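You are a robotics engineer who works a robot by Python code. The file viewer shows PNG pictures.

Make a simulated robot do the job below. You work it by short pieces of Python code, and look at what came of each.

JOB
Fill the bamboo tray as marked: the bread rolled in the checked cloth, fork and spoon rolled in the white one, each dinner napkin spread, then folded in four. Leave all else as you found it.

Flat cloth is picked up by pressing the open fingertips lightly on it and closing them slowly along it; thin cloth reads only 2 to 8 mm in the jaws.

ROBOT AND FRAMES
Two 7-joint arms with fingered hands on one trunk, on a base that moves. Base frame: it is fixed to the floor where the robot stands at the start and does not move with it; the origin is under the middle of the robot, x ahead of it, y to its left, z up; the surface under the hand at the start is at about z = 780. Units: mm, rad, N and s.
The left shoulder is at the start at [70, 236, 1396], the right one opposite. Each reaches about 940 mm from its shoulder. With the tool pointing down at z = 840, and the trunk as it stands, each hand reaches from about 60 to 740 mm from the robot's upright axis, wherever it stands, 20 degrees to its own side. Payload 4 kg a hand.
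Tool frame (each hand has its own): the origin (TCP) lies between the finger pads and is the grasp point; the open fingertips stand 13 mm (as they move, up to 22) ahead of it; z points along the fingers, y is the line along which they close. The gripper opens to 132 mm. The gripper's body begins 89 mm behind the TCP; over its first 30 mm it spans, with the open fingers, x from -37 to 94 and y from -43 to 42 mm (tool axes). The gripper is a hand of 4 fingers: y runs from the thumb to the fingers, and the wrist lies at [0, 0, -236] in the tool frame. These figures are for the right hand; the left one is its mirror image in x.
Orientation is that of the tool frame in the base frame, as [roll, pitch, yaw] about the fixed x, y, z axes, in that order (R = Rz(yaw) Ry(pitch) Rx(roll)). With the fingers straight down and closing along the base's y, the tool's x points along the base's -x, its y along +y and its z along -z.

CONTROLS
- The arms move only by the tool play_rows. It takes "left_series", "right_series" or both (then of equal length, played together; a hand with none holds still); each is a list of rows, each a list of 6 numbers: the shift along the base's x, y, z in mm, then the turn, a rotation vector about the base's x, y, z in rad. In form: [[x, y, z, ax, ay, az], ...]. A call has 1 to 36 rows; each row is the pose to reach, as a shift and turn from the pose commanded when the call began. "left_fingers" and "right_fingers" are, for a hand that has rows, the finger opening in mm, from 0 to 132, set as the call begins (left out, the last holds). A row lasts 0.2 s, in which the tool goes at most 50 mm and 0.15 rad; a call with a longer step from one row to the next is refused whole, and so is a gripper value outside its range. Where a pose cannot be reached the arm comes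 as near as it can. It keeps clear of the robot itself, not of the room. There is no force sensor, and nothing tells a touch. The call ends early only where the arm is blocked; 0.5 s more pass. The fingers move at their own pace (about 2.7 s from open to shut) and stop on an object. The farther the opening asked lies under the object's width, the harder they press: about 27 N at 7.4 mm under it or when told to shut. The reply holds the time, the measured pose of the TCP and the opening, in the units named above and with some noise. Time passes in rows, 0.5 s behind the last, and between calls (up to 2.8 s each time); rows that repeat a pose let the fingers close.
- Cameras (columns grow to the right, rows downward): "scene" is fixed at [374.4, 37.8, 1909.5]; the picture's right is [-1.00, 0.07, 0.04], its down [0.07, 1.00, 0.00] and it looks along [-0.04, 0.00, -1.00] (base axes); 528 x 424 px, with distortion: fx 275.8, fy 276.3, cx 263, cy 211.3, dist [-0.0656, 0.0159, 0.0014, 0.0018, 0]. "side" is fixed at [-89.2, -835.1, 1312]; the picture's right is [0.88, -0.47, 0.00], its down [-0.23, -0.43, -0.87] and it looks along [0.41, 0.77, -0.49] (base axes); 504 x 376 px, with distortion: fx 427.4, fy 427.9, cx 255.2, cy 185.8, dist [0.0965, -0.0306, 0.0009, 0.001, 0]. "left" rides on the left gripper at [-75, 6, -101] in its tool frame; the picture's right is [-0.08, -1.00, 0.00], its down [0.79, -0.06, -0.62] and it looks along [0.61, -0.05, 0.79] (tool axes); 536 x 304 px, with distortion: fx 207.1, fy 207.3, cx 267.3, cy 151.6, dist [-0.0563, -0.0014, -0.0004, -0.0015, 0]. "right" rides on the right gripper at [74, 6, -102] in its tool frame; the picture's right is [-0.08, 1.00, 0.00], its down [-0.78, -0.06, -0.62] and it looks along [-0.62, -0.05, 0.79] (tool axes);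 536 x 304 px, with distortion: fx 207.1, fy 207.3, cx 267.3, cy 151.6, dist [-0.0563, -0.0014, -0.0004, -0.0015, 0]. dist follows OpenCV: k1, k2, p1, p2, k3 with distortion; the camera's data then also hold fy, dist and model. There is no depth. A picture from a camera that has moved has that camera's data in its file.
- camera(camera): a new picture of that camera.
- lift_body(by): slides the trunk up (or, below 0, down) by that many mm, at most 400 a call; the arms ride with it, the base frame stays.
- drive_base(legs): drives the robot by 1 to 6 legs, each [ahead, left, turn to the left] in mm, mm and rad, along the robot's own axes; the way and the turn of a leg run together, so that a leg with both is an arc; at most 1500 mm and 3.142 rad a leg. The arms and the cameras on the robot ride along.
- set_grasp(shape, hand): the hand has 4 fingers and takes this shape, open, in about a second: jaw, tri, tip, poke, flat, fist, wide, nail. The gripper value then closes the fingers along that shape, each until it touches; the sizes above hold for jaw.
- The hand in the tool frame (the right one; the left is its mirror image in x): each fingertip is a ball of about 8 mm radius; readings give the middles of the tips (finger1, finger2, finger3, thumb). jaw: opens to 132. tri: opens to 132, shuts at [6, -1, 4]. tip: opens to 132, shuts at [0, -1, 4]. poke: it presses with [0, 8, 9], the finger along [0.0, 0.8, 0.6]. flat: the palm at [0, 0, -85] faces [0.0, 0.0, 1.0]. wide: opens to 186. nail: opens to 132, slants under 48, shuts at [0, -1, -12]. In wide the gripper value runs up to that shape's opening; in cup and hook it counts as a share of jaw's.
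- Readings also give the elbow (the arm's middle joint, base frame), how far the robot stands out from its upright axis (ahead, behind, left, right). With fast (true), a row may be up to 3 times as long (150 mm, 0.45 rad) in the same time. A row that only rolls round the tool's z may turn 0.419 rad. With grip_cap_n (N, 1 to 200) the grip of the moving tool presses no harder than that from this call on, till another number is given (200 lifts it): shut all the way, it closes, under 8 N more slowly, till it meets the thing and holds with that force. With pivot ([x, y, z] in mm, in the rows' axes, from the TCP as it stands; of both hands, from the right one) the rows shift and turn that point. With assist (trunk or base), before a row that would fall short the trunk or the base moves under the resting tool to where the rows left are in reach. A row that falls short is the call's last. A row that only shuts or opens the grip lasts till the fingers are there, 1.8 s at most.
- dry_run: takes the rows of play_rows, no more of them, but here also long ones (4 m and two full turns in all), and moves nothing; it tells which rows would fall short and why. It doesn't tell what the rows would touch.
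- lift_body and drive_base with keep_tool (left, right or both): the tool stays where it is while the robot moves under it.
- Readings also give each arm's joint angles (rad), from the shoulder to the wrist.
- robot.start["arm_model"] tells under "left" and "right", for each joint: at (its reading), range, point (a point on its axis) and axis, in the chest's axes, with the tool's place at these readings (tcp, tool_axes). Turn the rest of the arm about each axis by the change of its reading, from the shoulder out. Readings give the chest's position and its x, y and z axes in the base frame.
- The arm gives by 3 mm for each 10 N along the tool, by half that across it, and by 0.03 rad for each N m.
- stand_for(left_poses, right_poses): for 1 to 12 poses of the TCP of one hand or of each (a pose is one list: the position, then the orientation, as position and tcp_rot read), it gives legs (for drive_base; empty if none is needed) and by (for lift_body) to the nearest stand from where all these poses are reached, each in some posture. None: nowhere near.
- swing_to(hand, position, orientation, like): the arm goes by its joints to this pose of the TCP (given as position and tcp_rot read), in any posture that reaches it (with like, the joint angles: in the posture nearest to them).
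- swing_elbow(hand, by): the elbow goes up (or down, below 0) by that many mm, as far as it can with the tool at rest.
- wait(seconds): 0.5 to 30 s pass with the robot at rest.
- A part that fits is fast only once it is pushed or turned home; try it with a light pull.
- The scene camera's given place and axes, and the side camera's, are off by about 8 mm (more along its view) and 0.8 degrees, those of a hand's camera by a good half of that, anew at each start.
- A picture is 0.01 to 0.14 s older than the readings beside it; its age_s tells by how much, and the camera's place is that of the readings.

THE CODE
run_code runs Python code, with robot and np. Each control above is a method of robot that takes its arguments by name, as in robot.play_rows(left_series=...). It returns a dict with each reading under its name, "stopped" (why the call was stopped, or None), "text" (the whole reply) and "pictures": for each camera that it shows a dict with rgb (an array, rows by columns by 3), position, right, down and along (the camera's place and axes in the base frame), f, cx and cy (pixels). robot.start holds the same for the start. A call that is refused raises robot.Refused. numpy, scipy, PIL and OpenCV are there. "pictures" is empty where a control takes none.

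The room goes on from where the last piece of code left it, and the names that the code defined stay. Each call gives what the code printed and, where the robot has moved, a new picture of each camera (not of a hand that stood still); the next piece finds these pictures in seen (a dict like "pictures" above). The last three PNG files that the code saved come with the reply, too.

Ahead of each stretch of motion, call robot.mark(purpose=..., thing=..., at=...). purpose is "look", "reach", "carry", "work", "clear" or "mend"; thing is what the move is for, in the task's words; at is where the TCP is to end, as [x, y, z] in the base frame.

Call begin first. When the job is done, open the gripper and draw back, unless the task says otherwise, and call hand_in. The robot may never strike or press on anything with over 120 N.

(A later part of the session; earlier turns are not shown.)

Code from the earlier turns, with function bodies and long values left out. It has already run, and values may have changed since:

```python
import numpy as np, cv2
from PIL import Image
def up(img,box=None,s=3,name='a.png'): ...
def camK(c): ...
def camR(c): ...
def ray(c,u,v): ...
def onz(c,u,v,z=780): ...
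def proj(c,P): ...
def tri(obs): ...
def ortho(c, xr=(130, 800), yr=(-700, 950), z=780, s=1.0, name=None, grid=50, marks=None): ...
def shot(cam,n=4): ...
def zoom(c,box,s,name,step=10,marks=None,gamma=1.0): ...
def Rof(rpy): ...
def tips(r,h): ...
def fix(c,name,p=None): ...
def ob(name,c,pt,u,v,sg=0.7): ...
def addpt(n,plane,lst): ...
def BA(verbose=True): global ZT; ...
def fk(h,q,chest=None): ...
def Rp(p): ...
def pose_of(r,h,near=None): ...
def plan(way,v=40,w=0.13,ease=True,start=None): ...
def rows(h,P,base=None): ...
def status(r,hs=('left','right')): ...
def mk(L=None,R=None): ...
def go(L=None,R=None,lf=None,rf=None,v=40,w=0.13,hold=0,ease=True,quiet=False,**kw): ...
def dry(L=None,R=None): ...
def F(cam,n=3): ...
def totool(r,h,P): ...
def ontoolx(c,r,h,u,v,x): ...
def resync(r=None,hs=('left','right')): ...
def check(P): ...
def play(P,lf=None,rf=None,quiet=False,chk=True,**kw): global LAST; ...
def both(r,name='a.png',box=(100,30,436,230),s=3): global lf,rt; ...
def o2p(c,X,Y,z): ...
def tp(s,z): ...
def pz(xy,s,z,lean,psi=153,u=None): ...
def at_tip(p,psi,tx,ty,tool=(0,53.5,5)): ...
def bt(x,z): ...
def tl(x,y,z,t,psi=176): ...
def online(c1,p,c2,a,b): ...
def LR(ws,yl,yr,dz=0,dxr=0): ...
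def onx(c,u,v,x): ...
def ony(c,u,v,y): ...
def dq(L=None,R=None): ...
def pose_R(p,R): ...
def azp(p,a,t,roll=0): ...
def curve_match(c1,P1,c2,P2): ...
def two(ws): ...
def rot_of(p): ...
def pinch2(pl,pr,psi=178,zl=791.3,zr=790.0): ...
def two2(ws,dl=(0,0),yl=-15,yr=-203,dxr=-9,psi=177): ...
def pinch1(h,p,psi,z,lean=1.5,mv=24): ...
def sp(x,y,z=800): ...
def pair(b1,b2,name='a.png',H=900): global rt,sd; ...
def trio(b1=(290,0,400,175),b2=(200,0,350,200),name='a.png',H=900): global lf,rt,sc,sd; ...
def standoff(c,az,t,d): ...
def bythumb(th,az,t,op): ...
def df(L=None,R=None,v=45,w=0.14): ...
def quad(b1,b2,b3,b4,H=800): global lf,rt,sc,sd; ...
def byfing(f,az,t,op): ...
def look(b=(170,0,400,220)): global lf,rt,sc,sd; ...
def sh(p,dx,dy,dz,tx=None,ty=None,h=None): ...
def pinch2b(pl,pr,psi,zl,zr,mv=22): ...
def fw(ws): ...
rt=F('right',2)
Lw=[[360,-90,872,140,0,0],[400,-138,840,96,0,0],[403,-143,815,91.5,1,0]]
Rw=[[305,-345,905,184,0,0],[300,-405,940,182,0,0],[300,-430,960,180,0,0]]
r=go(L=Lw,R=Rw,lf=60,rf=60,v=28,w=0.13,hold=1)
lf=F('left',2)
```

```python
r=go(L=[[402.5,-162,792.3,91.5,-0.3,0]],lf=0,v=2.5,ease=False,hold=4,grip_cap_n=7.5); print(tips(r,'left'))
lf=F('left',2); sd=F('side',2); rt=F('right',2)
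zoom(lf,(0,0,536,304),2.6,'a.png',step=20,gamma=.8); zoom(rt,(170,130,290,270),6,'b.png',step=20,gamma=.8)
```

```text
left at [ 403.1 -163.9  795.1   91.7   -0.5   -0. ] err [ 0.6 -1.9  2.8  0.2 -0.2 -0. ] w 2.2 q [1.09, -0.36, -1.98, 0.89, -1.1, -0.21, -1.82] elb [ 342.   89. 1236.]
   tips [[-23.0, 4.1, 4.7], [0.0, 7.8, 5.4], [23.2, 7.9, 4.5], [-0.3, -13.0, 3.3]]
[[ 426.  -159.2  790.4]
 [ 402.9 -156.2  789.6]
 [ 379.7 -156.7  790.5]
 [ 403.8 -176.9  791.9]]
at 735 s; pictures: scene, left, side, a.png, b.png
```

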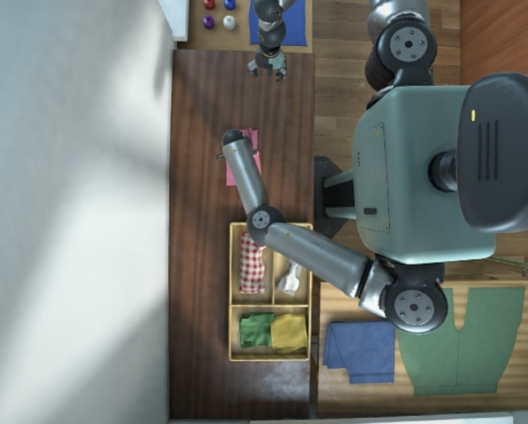

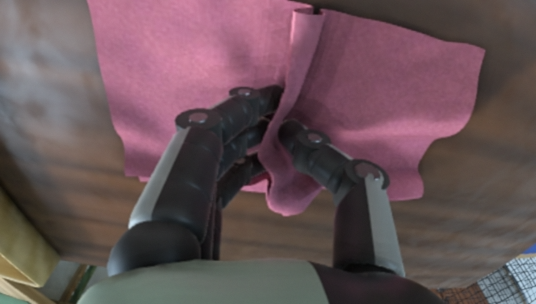

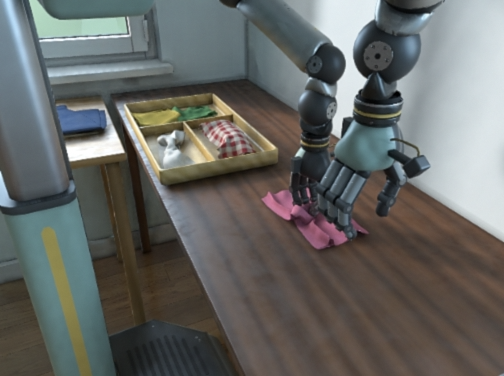

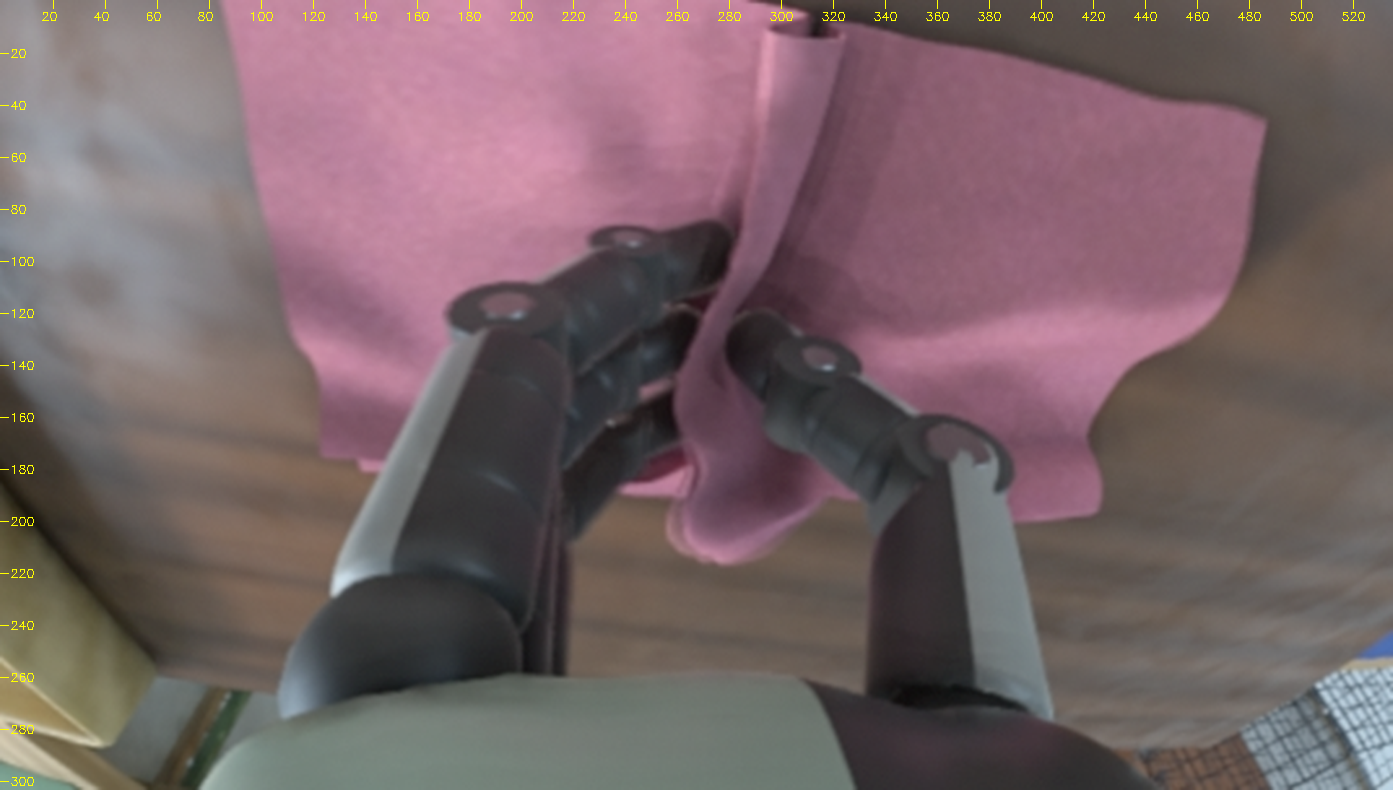

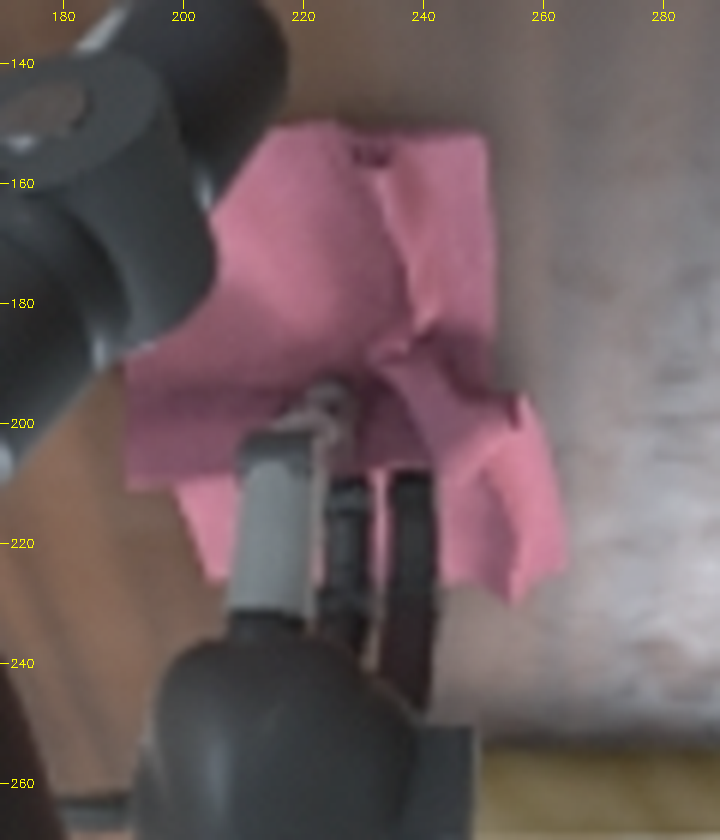

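```python
print('left end',[np.round(onz(lf,u_,v,784),1) for u_,v in [(86,2),(97,60),(107,105)]],'right end',[np.round(onz(lf,u_,v,784),1) for u_,v in [(487,46),(480,85),(428,148),(419,168)]])
print(np.round(onz(rt,250,152,784),1),np.round(onz(rt,264,224,784),1))
```

```text
left end [array([466., -61., 784.]), array([436.7, -57.5, 784. ]), array([407.8, -54. , 784. ])] right end [array([ 472.4, -280.5,  784. ]), array([ 450.2, -292.3,  784. ]), array([ 398.4, -285.1,  784. ]), array([ 378. , -289.7,  784. ])]
[ 338. -282.  784.] [332.7 -64.3 784. ]
at 735 s; pictures: none, as the robot has not moved
```

```python
robot.mark(purpose='carry',thing='pink napkin, folded in four',at=[334,543,822])
print(df(L=[[402.5,-161,830,91.5,-0.3,0],[400,-150,900,91.5,0,0],[396,-120,975,91.5,0,0]]))
r=go(L=[[402.5,-161,830,91.5,-0.3,0]],v=6,quiet=True,grip_cap_n=8)
r=go(L=[[400,-150,900,91.5,0,0],[396,-120,975,91.5,0,0]],v=14,hold=1)
lf=F('left',1); sd=F('side',1); rt=F('right',1); sc=F('scene',1)
a=zoom(sd,(250,70,370,220),5.5,None,step=10,gamma=.8); b=zoom(lf,(190,0,360,250),3.3,None,step=20,gamma=.8)
h=min(a.shape[0],b.shape[0]); Image.fromarray(np.hstack([a[:h],b[:h]])).save('a.png'); zoom(rt,(150,170,330,304),5,'b.png',step=20,gamma=.8)
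```

```text
('OK', 5)
left at [ 395.1 -119.8  975.1   91.6   -0.2    0.1] err [-0.9  0.2  0.1  0.1 -0.2  0.1] w 0.2 q [1.57, -0.16, -1.9, 1.58, -1.24, -0.01, -1.37] elb [ 406.  153. 1382.]
   tips [[-22.1, 0.0, 5.1], [-0.4, 6.7, 5.7], [23.5, 1.3, 4.3], [-0.3, -11.3, 4.3]]
at 740 s; pictures: scene, left, side, a.png, b.png
```

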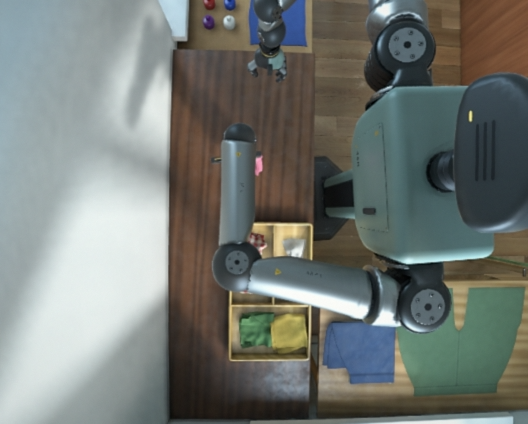

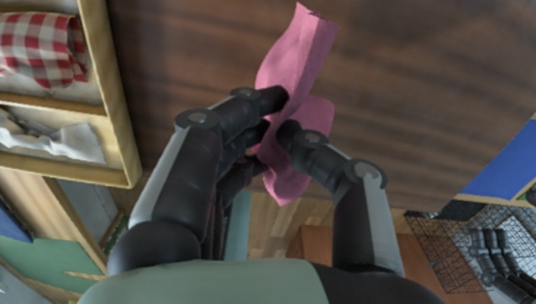

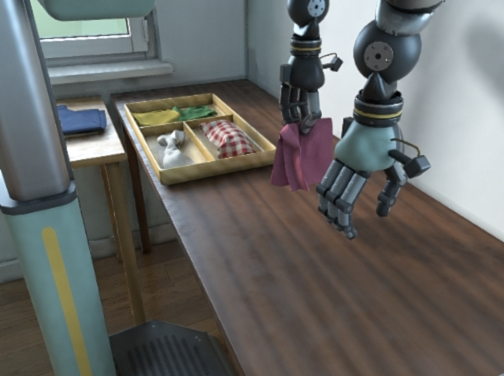

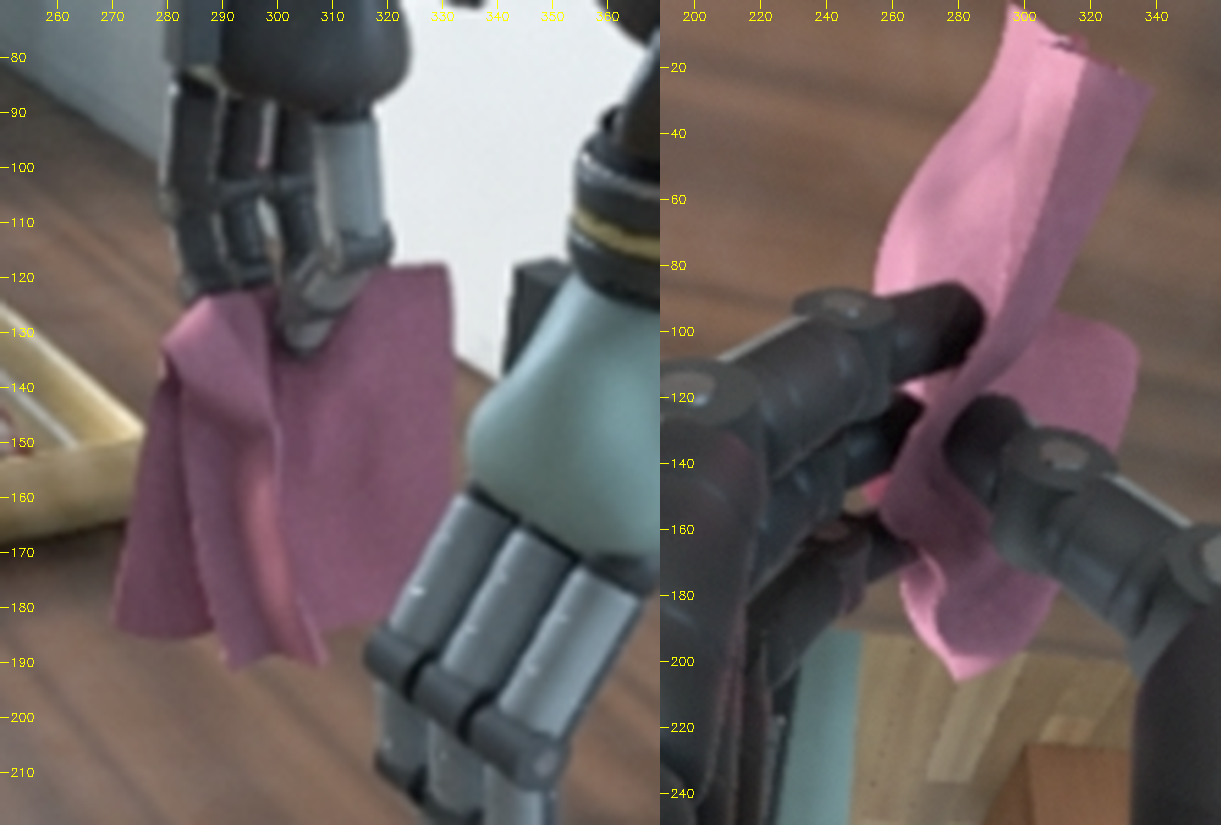

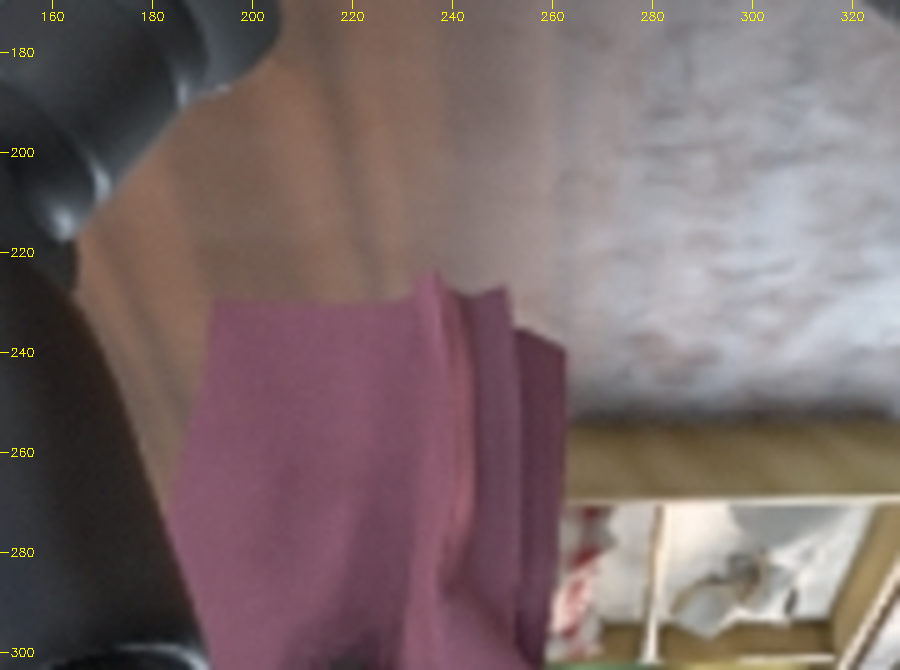

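```python
print('thumb half fold corner',tri([(rt,251,227),(sd,292,191.5)]),'pleat',tri([(rt,236,223),(sd,309,190)]),'finger half fold corner',tri([(rt,263,240),(sd,270.5,184)]))
print('far lower corner',np.round(ony(rt,192,230,-125)),np.round(ony(rt,192,230,-135)))
print('green',[np.round(onz(sc,u_,v,797)) for u_,v in [(239.5,313),(273.5,312),(240.5,347.5),(271,347)]])
print('yellow',[np.round(onz(sc,u_,v,799)) for u_,v in [(270,322),(304,313.5),(272,347),(306.5,347)]])
print('rim',[np.round(onz(sc,u_,v,825)) for u_,v in [(229.5,305),(229.5,359),(309,359),(309.5,306)]])
zoom(sd,(115,85,235,145),9,'a.png',step=10,gamma=.8)
```

```text
thumb half fold corner (array([ 345.6, -174. ,  858.5]), [0.21321204340420027, 0.21321204340416275]) pleat (array([ 364.6, -208.4,  873.2]), [1.0382017990313162, 1.0382017990313515]) finger half fold corner (array([ 330.4, -108.8,  848.3]), [0.0818790321360839, 0.08187903213596702])
far lower corner [ 476. -125.  831.] [ 471. -135.  837.]
green [array([454., 465., 797.]), array([314., 470., 797.]), array([459., 610., 797.]), array([333., 617., 797.])]
yellow [array([331., 510., 799.]), array([188., 485., 799.]), array([329., 617., 799.]), array([185., 628., 799.])]
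rim [array([490., 419., 825.]), array([504., 641., 825.]), array([182., 666., 825.]), array([169., 446., 825.])]
at 740 s; pictures: a.png
```

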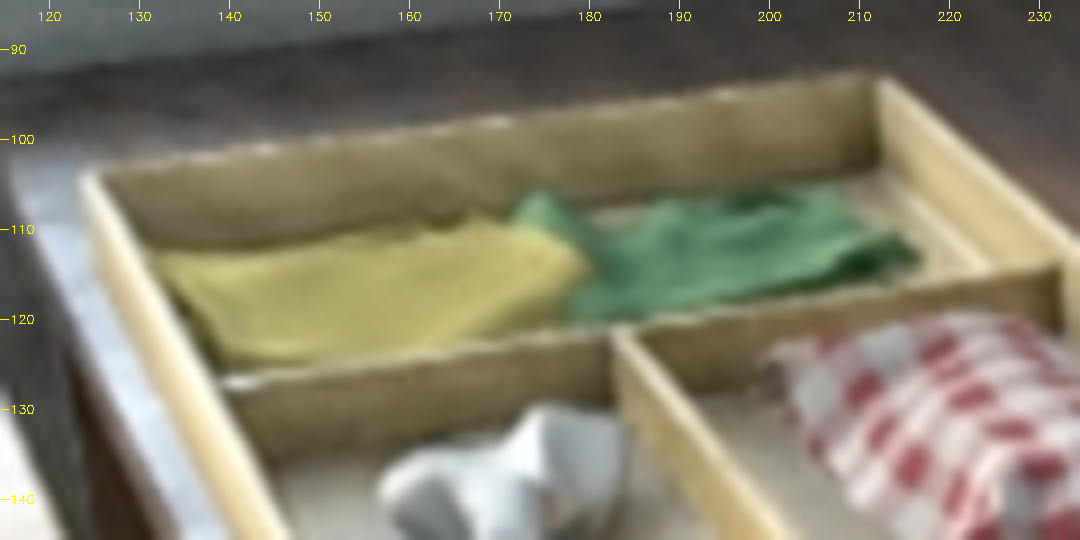

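```python
robot.mark(purpose='carry',thing='pink napkin, folded in four',at=[312,543,824])
Lw=[[398,-60,1005,98,0,0],[415,130,1025,125,0,-10],[425,400,1015,165,0,-28],[418,537,972,176,0,-35]]
print(df(L=Lw))
r=go(L=Lw,v=32,w=0.1,hold=2)
lf=F('left',1); sd=F('side',1); sc=F('scene',1)
a=zoom(sd,(130,20,250,145),6.5,None,step=10,gamma=.8); b=zoom(sc,(215,290,315,390),8.13,None,step=10)
h=min(a.shape[0],b.shape[0]); Image.fromarray(np.hstack([a[:h],b[:h]])).save('a.png'); zoom(lf,(0,0,536,304),2.6,'b.png',step=20,gamma=.8)
```

```text
('OK', 15)
left at [418.5 536.  971.8 176.    0.1 -35.1] err [ 0.5 -1.  -0.2  0.   0.1 -0.1] w 0.2 q [1.63, 1.86, -2.2, 2.0, -0.41, -0.24, -1.72] elb [  -6.  576. 1372.]
   tips [[-22.1, 0.0, 5.1], [-0.4, 6.7, 5.7], [23.5, 1.3, 4.3], [0.2, -11.0, 3.2]]
at 746 s; pictures: scene, left, side, a.png, b.png
```

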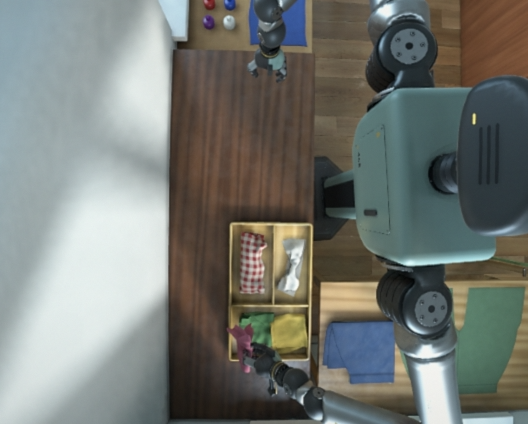

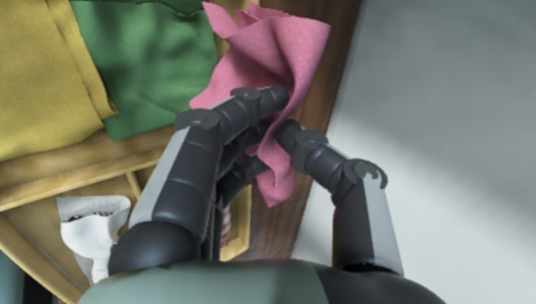

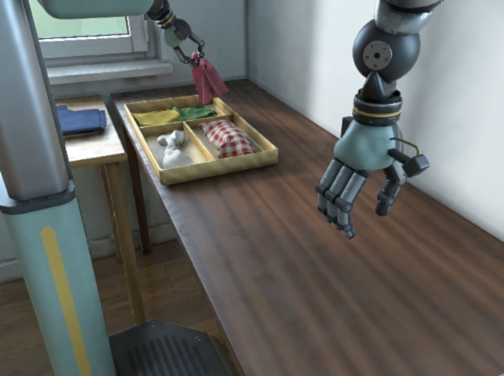

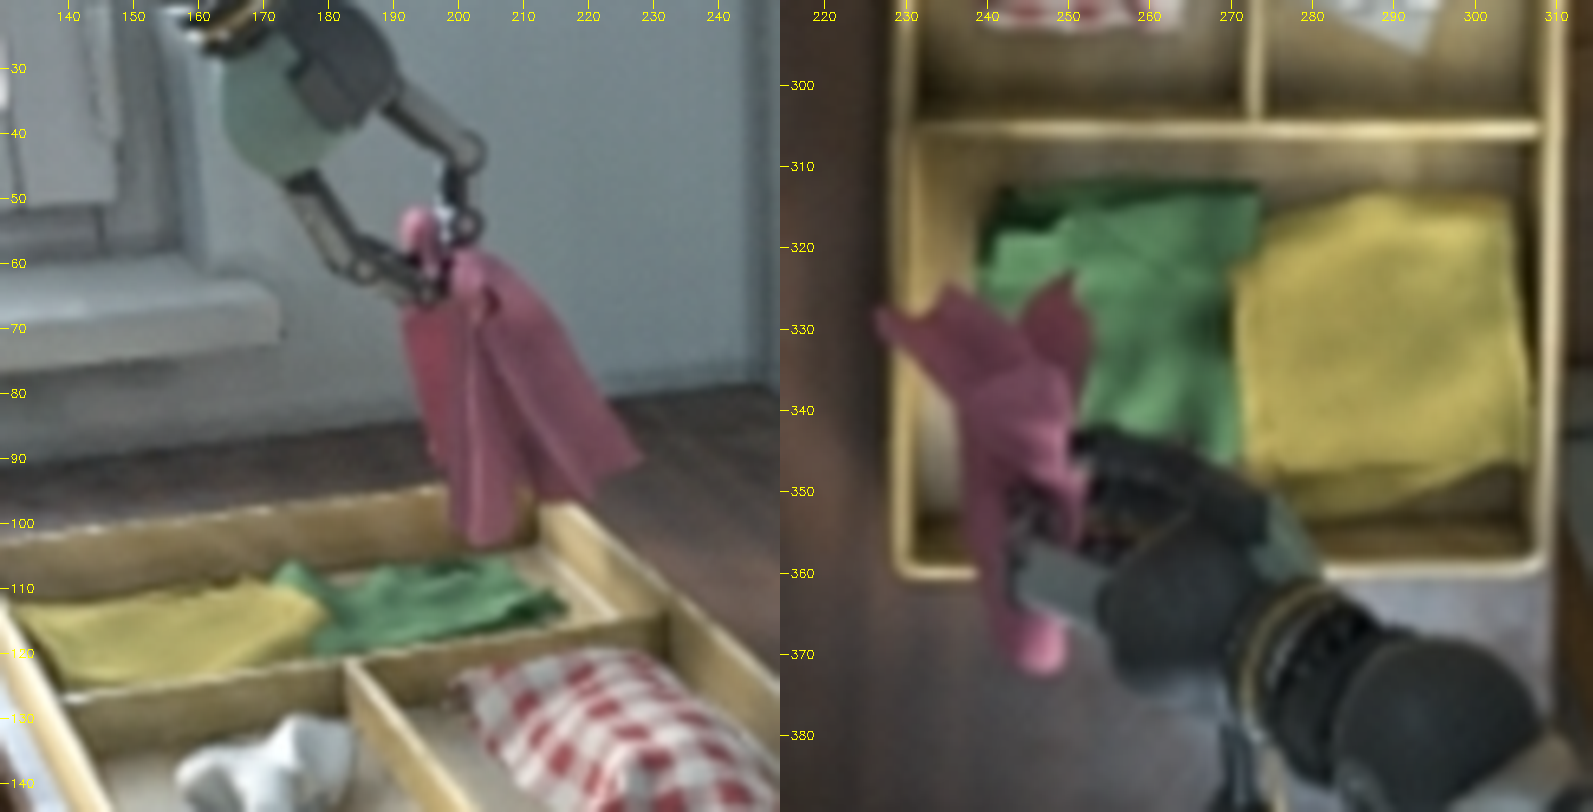

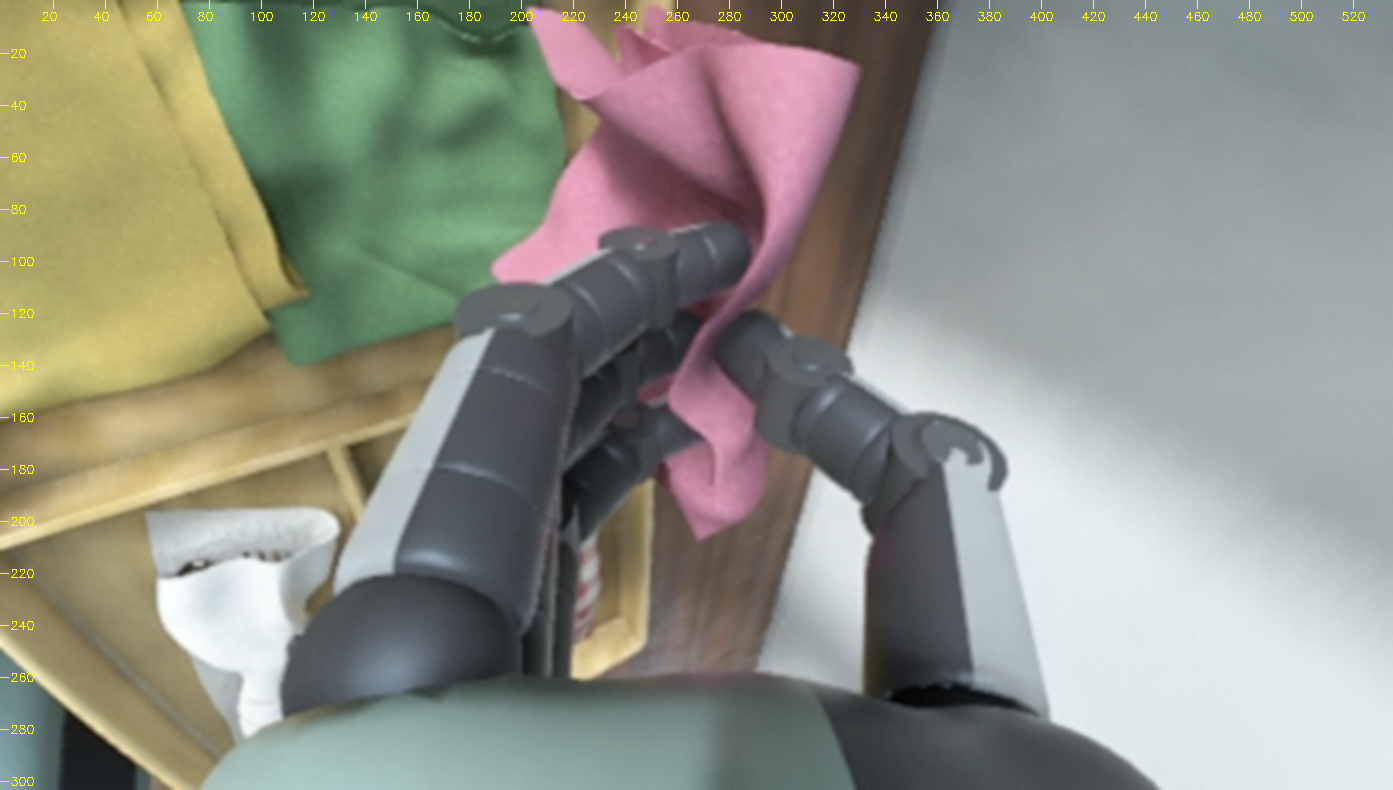

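```python
sd=F('side',3); lf=F('left',3); sc=F('scene',3)
print('pleat',tri([(sd,228,90),(sc,226.5,328)]))
print('thumb fold corner',tri([(sd,220.5,96),(sc,235,324)]))
print('finger rib',tri([(lf,188,103),(sc,250.5,323)]),tri([(lf,188,103),(sd,201,103)]))
for uv in [(202,2),(225,37),(235,7),(249,2),(284,12),(330,25),(213,75),(230,50)]:
    print(uv,[(np.round(onz(lf,*uv,z)).tolist(),np.round(proj(sd,onz(lf,*uv,z))[0],0).tolist()) for z in (835,860,900,940,975)])
zoom(sd,(180,45,235,110),14,'a.png',step=5,gamma=.75); zoom(lf,(170,0,340,120),7,'b.png',step=10,gamma=.9)
```

```text
pleat (array([501.5, 490. , 875.8]), [0.04715596049425799, 0.04715596049405948])
thumb fold corner (array([469.3, 482.4, 861.7]), [0.01594129777761646, 0.015941297777627955])
finger rib (array([409.4, 501.2, 816.5]), [1.2577988219010054, 1.2577988219009688]) (array([405.4, 509.8, 838.2]), [2.199794314116687, 2.1997943141167804])
(202, 2) [([436.0, 603.0, 835.0], [199.0, 95.0]), ([427.0, 604.0, 860.0], [196.0, 89.0]), ([412.0, 605.0, 900.0], [191.0, 78.0]), ([398.0, 606.0, 940.0], [186.0, 67.0]), ([385.0, 607.0, 975.0], [181.0, 57.0])]
(225, 37) [([457.0, 571.0, 835.0], [208.0, 97.0]), ([445.0, 575.0, 860.0], [204.0, 90.0]), ([427.0, 582.0, 900.0], [197.0, 79.0]), ([408.0, 589.0, 940.0], [191.0, 68.0]), ([392.0, 595.0, 975.0], [185.0, 57.0])]
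(235, 7) [([471.0, 598.0, 835.0], [208.0, 94.0]), ([458.0, 599.0, 860.0], [204.0, 88.0]), ([437.0, 601.0, 900.0], [198.0, 77.0]), ([416.0, 603.0, 940.0], [191.0, 66.0]), ([398.0, 605.0, 975.0], [185.0, 56.0])]
(249, 2) [([487.0, 602.0, 835.0], [212.0, 93.0]), ([473.0, 603.0, 860.0], [208.0, 87.0]), ([449.0, 604.0, 900.0], [201.0, 77.0]), ([425.0, 605.0, 940.0], [193.0, 66.0]), ([404.0, 607.0, 975.0], [187.0, 56.0])]
(284, 12) [([535.0, 592.0, 835.0], [225.0, 92.0]), ([515.0, 594.0, 860.0], [220.0, 86.0]), ([483.0, 597.0, 900.0], [210.0, 76.0]), ([450.0, 600.0, 940.0], [201.0, 65.0]), ([422.0, 603.0, 975.0], [192.0, 56.0])]
(330, 25) [([621.0, 575.0, 835.0], [248.0, 90.0]), ([591.0, 579.0, 860.0], [240.0, 84.0]), ([544.0, 585.0, 900.0], [227.0, 75.0]), ([496.0, 591.0, 940.0], [214.0, 64.0]), ([454.0, 596.0, 975.0], [202.0, 55.0])]
(213, 75) [([438.0, 534.0, 835.0], [207.0, 101.0]), ([428.0, 543.0, 860.0], [203.0, 93.0]), ([413.0, 556.0, 900.0], [196.0, 81.0]), ([398.0, 569.0, 940.0], [190.0, 69.0]), ([385.0, 581.0, 975.0], [184.0, 58.0])]
(230, 50) [([461.0, 558.0, 835.0], [210.0, 98.0]), ([449.0, 563.0, 860.0], [206.0, 91.0]), ([430.0, 573.0, 900.0], [199.0, 80.0]), ([411.0, 582.0, 940.0], [192.0, 68.0]), ([394.0, 590.0, 975.0], [186.0, 57.0])]
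at 746 s; pictures: a.png, b.png
```

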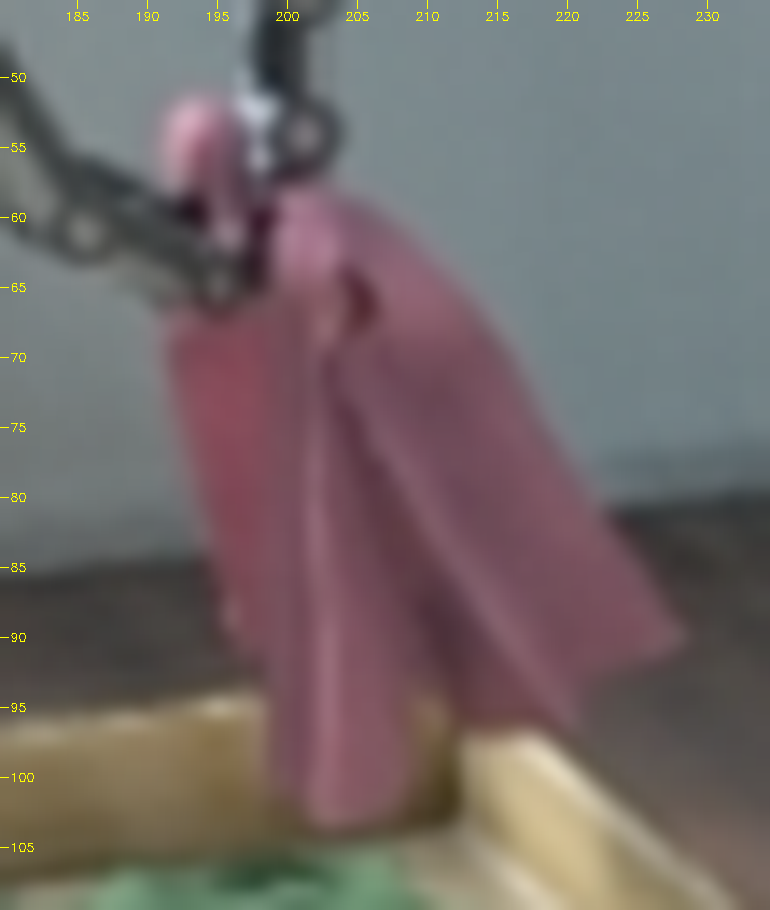

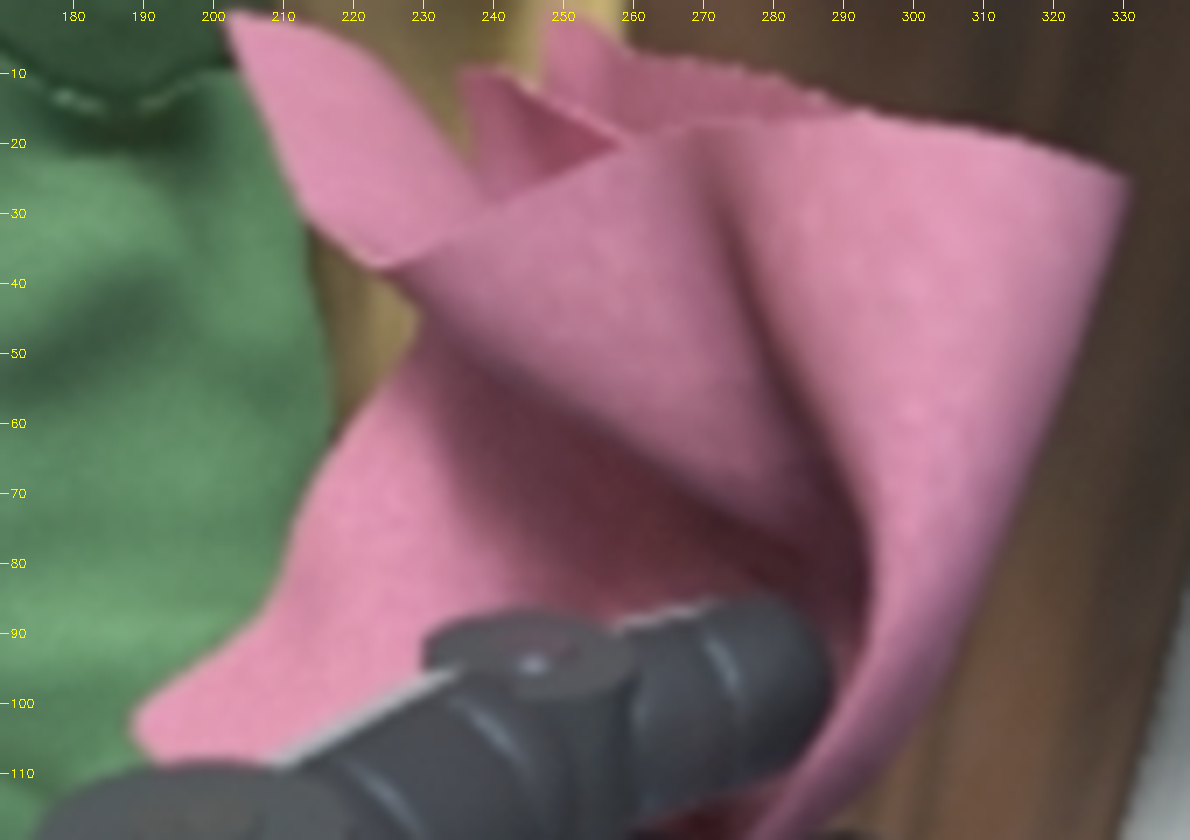

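```python
Lw=[[416,533,948,176,0,-40],[404,533,933,176,0,-42],[374,535,917,176,0,-42],[348,537,892,176,0,-40]]
print(df(L=Lw+[[305,540,848,176,0,-32],[282,541,826,176,0,-24]]))
r=go(L=Lw,v=10)
lf=F('left',2); sd=F('side',2); sc=F('scene',2)
a=zoom(sd,(130,45,240,145),8,None,step=10,gamma=.8); b=zoom(sc,(220,295,310,375),10,None,step=10)
h=min(a.shape[0],b.shape[0]); Image.fromarray(np.hstack([a[:h],b[:h]])).save('a.png'); zoom(lf,(100,0,450,230),4,'b.png',step=20,gamma=.8)
```

```text
('OK', 5)
left at [349.  537.4 891.6 176.   -0.  -40. ] err [ 1.   0.4 -0.4 -0.  -0.   0. ] w 0.2 q [1.02, 1.71, -2.23, 1.9, 0.33, -0.19, -1.8] elb [  37.  582. 1390.]
   tips [[-22.1, 0.0, 5.1], [-0.4, 6.7, 5.7], [23.5, 1.3, 4.3], [0.2, -11.0, 3.2]]
at 749 s; pictures: scene, left, side, a.png, b.png
```

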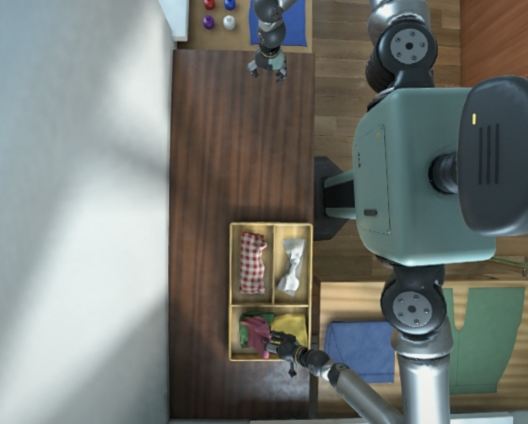

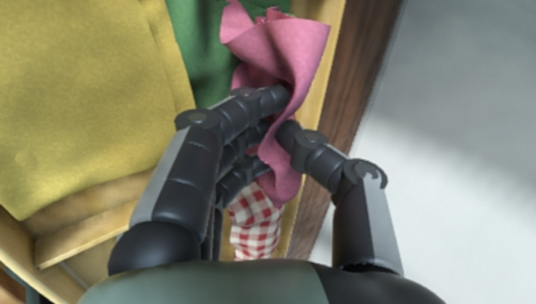

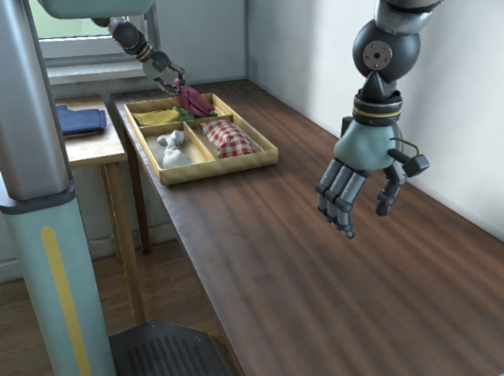

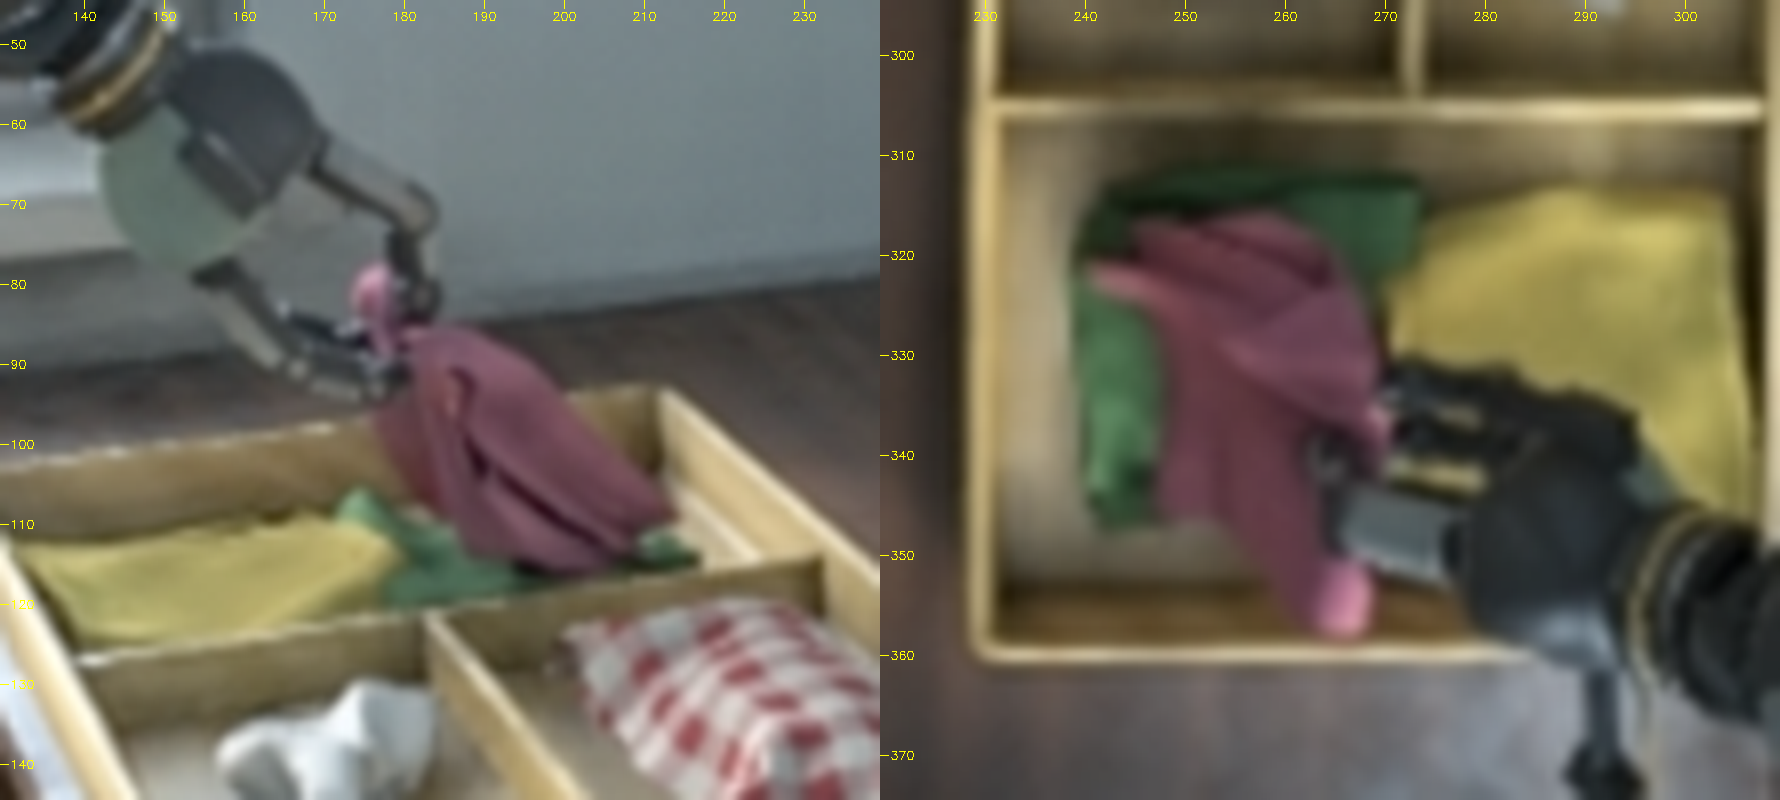

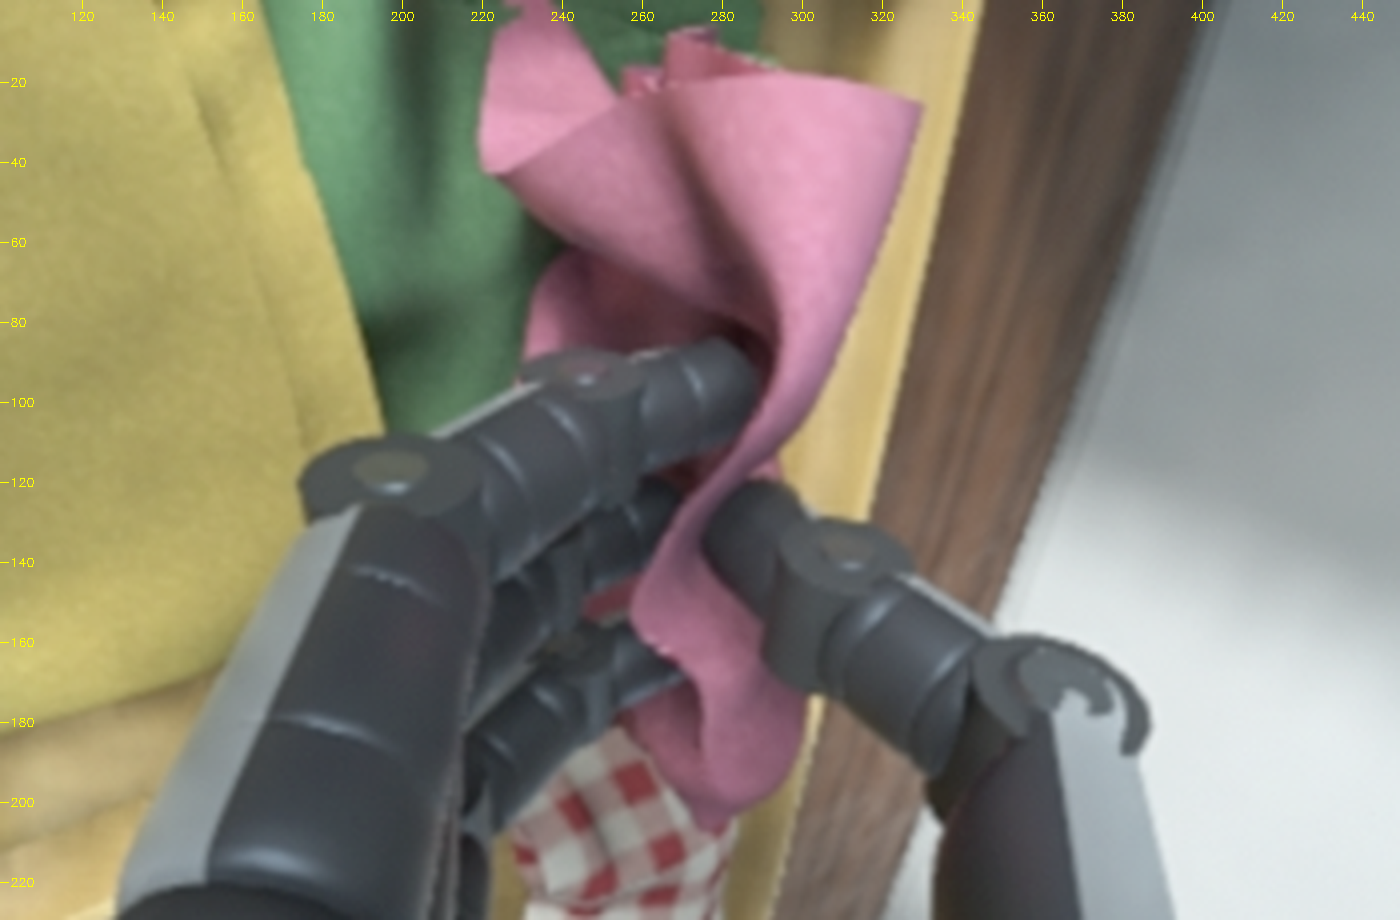

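```python
print([np.round(onz(lf,*uv,803)) for uv in [(232,0),(257,16),(275,7),(290,15)]],[np.round(onz(sc,*uv,805)) for uv in [(245.5,317),(247.5,333),(247,346),(256,316)]])
Lw=[[316,539,858,176,0,-36],[294,540,836,176,0,-30],[284,541,826,176,0,-25]]
print(df(L=Lw))
r=go(L=Lw,v=10); print(tips(r,'left'))
lf=F('left',2); sd=F('side',2); sc=F('scene',2)
a=zoom(sd,(120,55,230,155),8,None,step=10,gamma=.8); b=zoom(sc,(220,295,310,375),10,None,step=10)
h=min(a.shape[0],b.shape[0]); Image.fromarray(np.hstack([a[:h],b[:h]])).save('a.png'); zoom(lf,(100,0,450,230),4,'b.png',step=20,gamma=.8)
```

```text
[array([382., 607., 803.]), array([407., 595., 803.]), array([428., 601., 803.]), array([449., 594., 803.])] [array([430., 480., 805.]), array([426., 547., 805.]), array([431., 602., 805.]), array([387., 479., 805.])]
('OK', 3)
left at [284.3 540.5 826.6 176.    0.1 -24.8] err [ 0.3 -0.5  0.6 -0.   0.1  0.2] w 0.2 q [0.87, 1.62, -2.13, 1.83, 0.13, -0.21, -1.7] elb [  66.  584. 1378.]
   tips [[-22.1, 0.0, 5.1], [-0.4, 6.7, 5.7], [23.5, 1.3, 4.3], [0.2, -11.0, 3.2]]
[[287.8 562.6 822.7]
 [280.6 541.4 818.6]
 [283.4 517.2 821.4]
 [295.6 539.5 828.3]]
at 752 s; pictures: scene, left, side, a.png, b.png
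```

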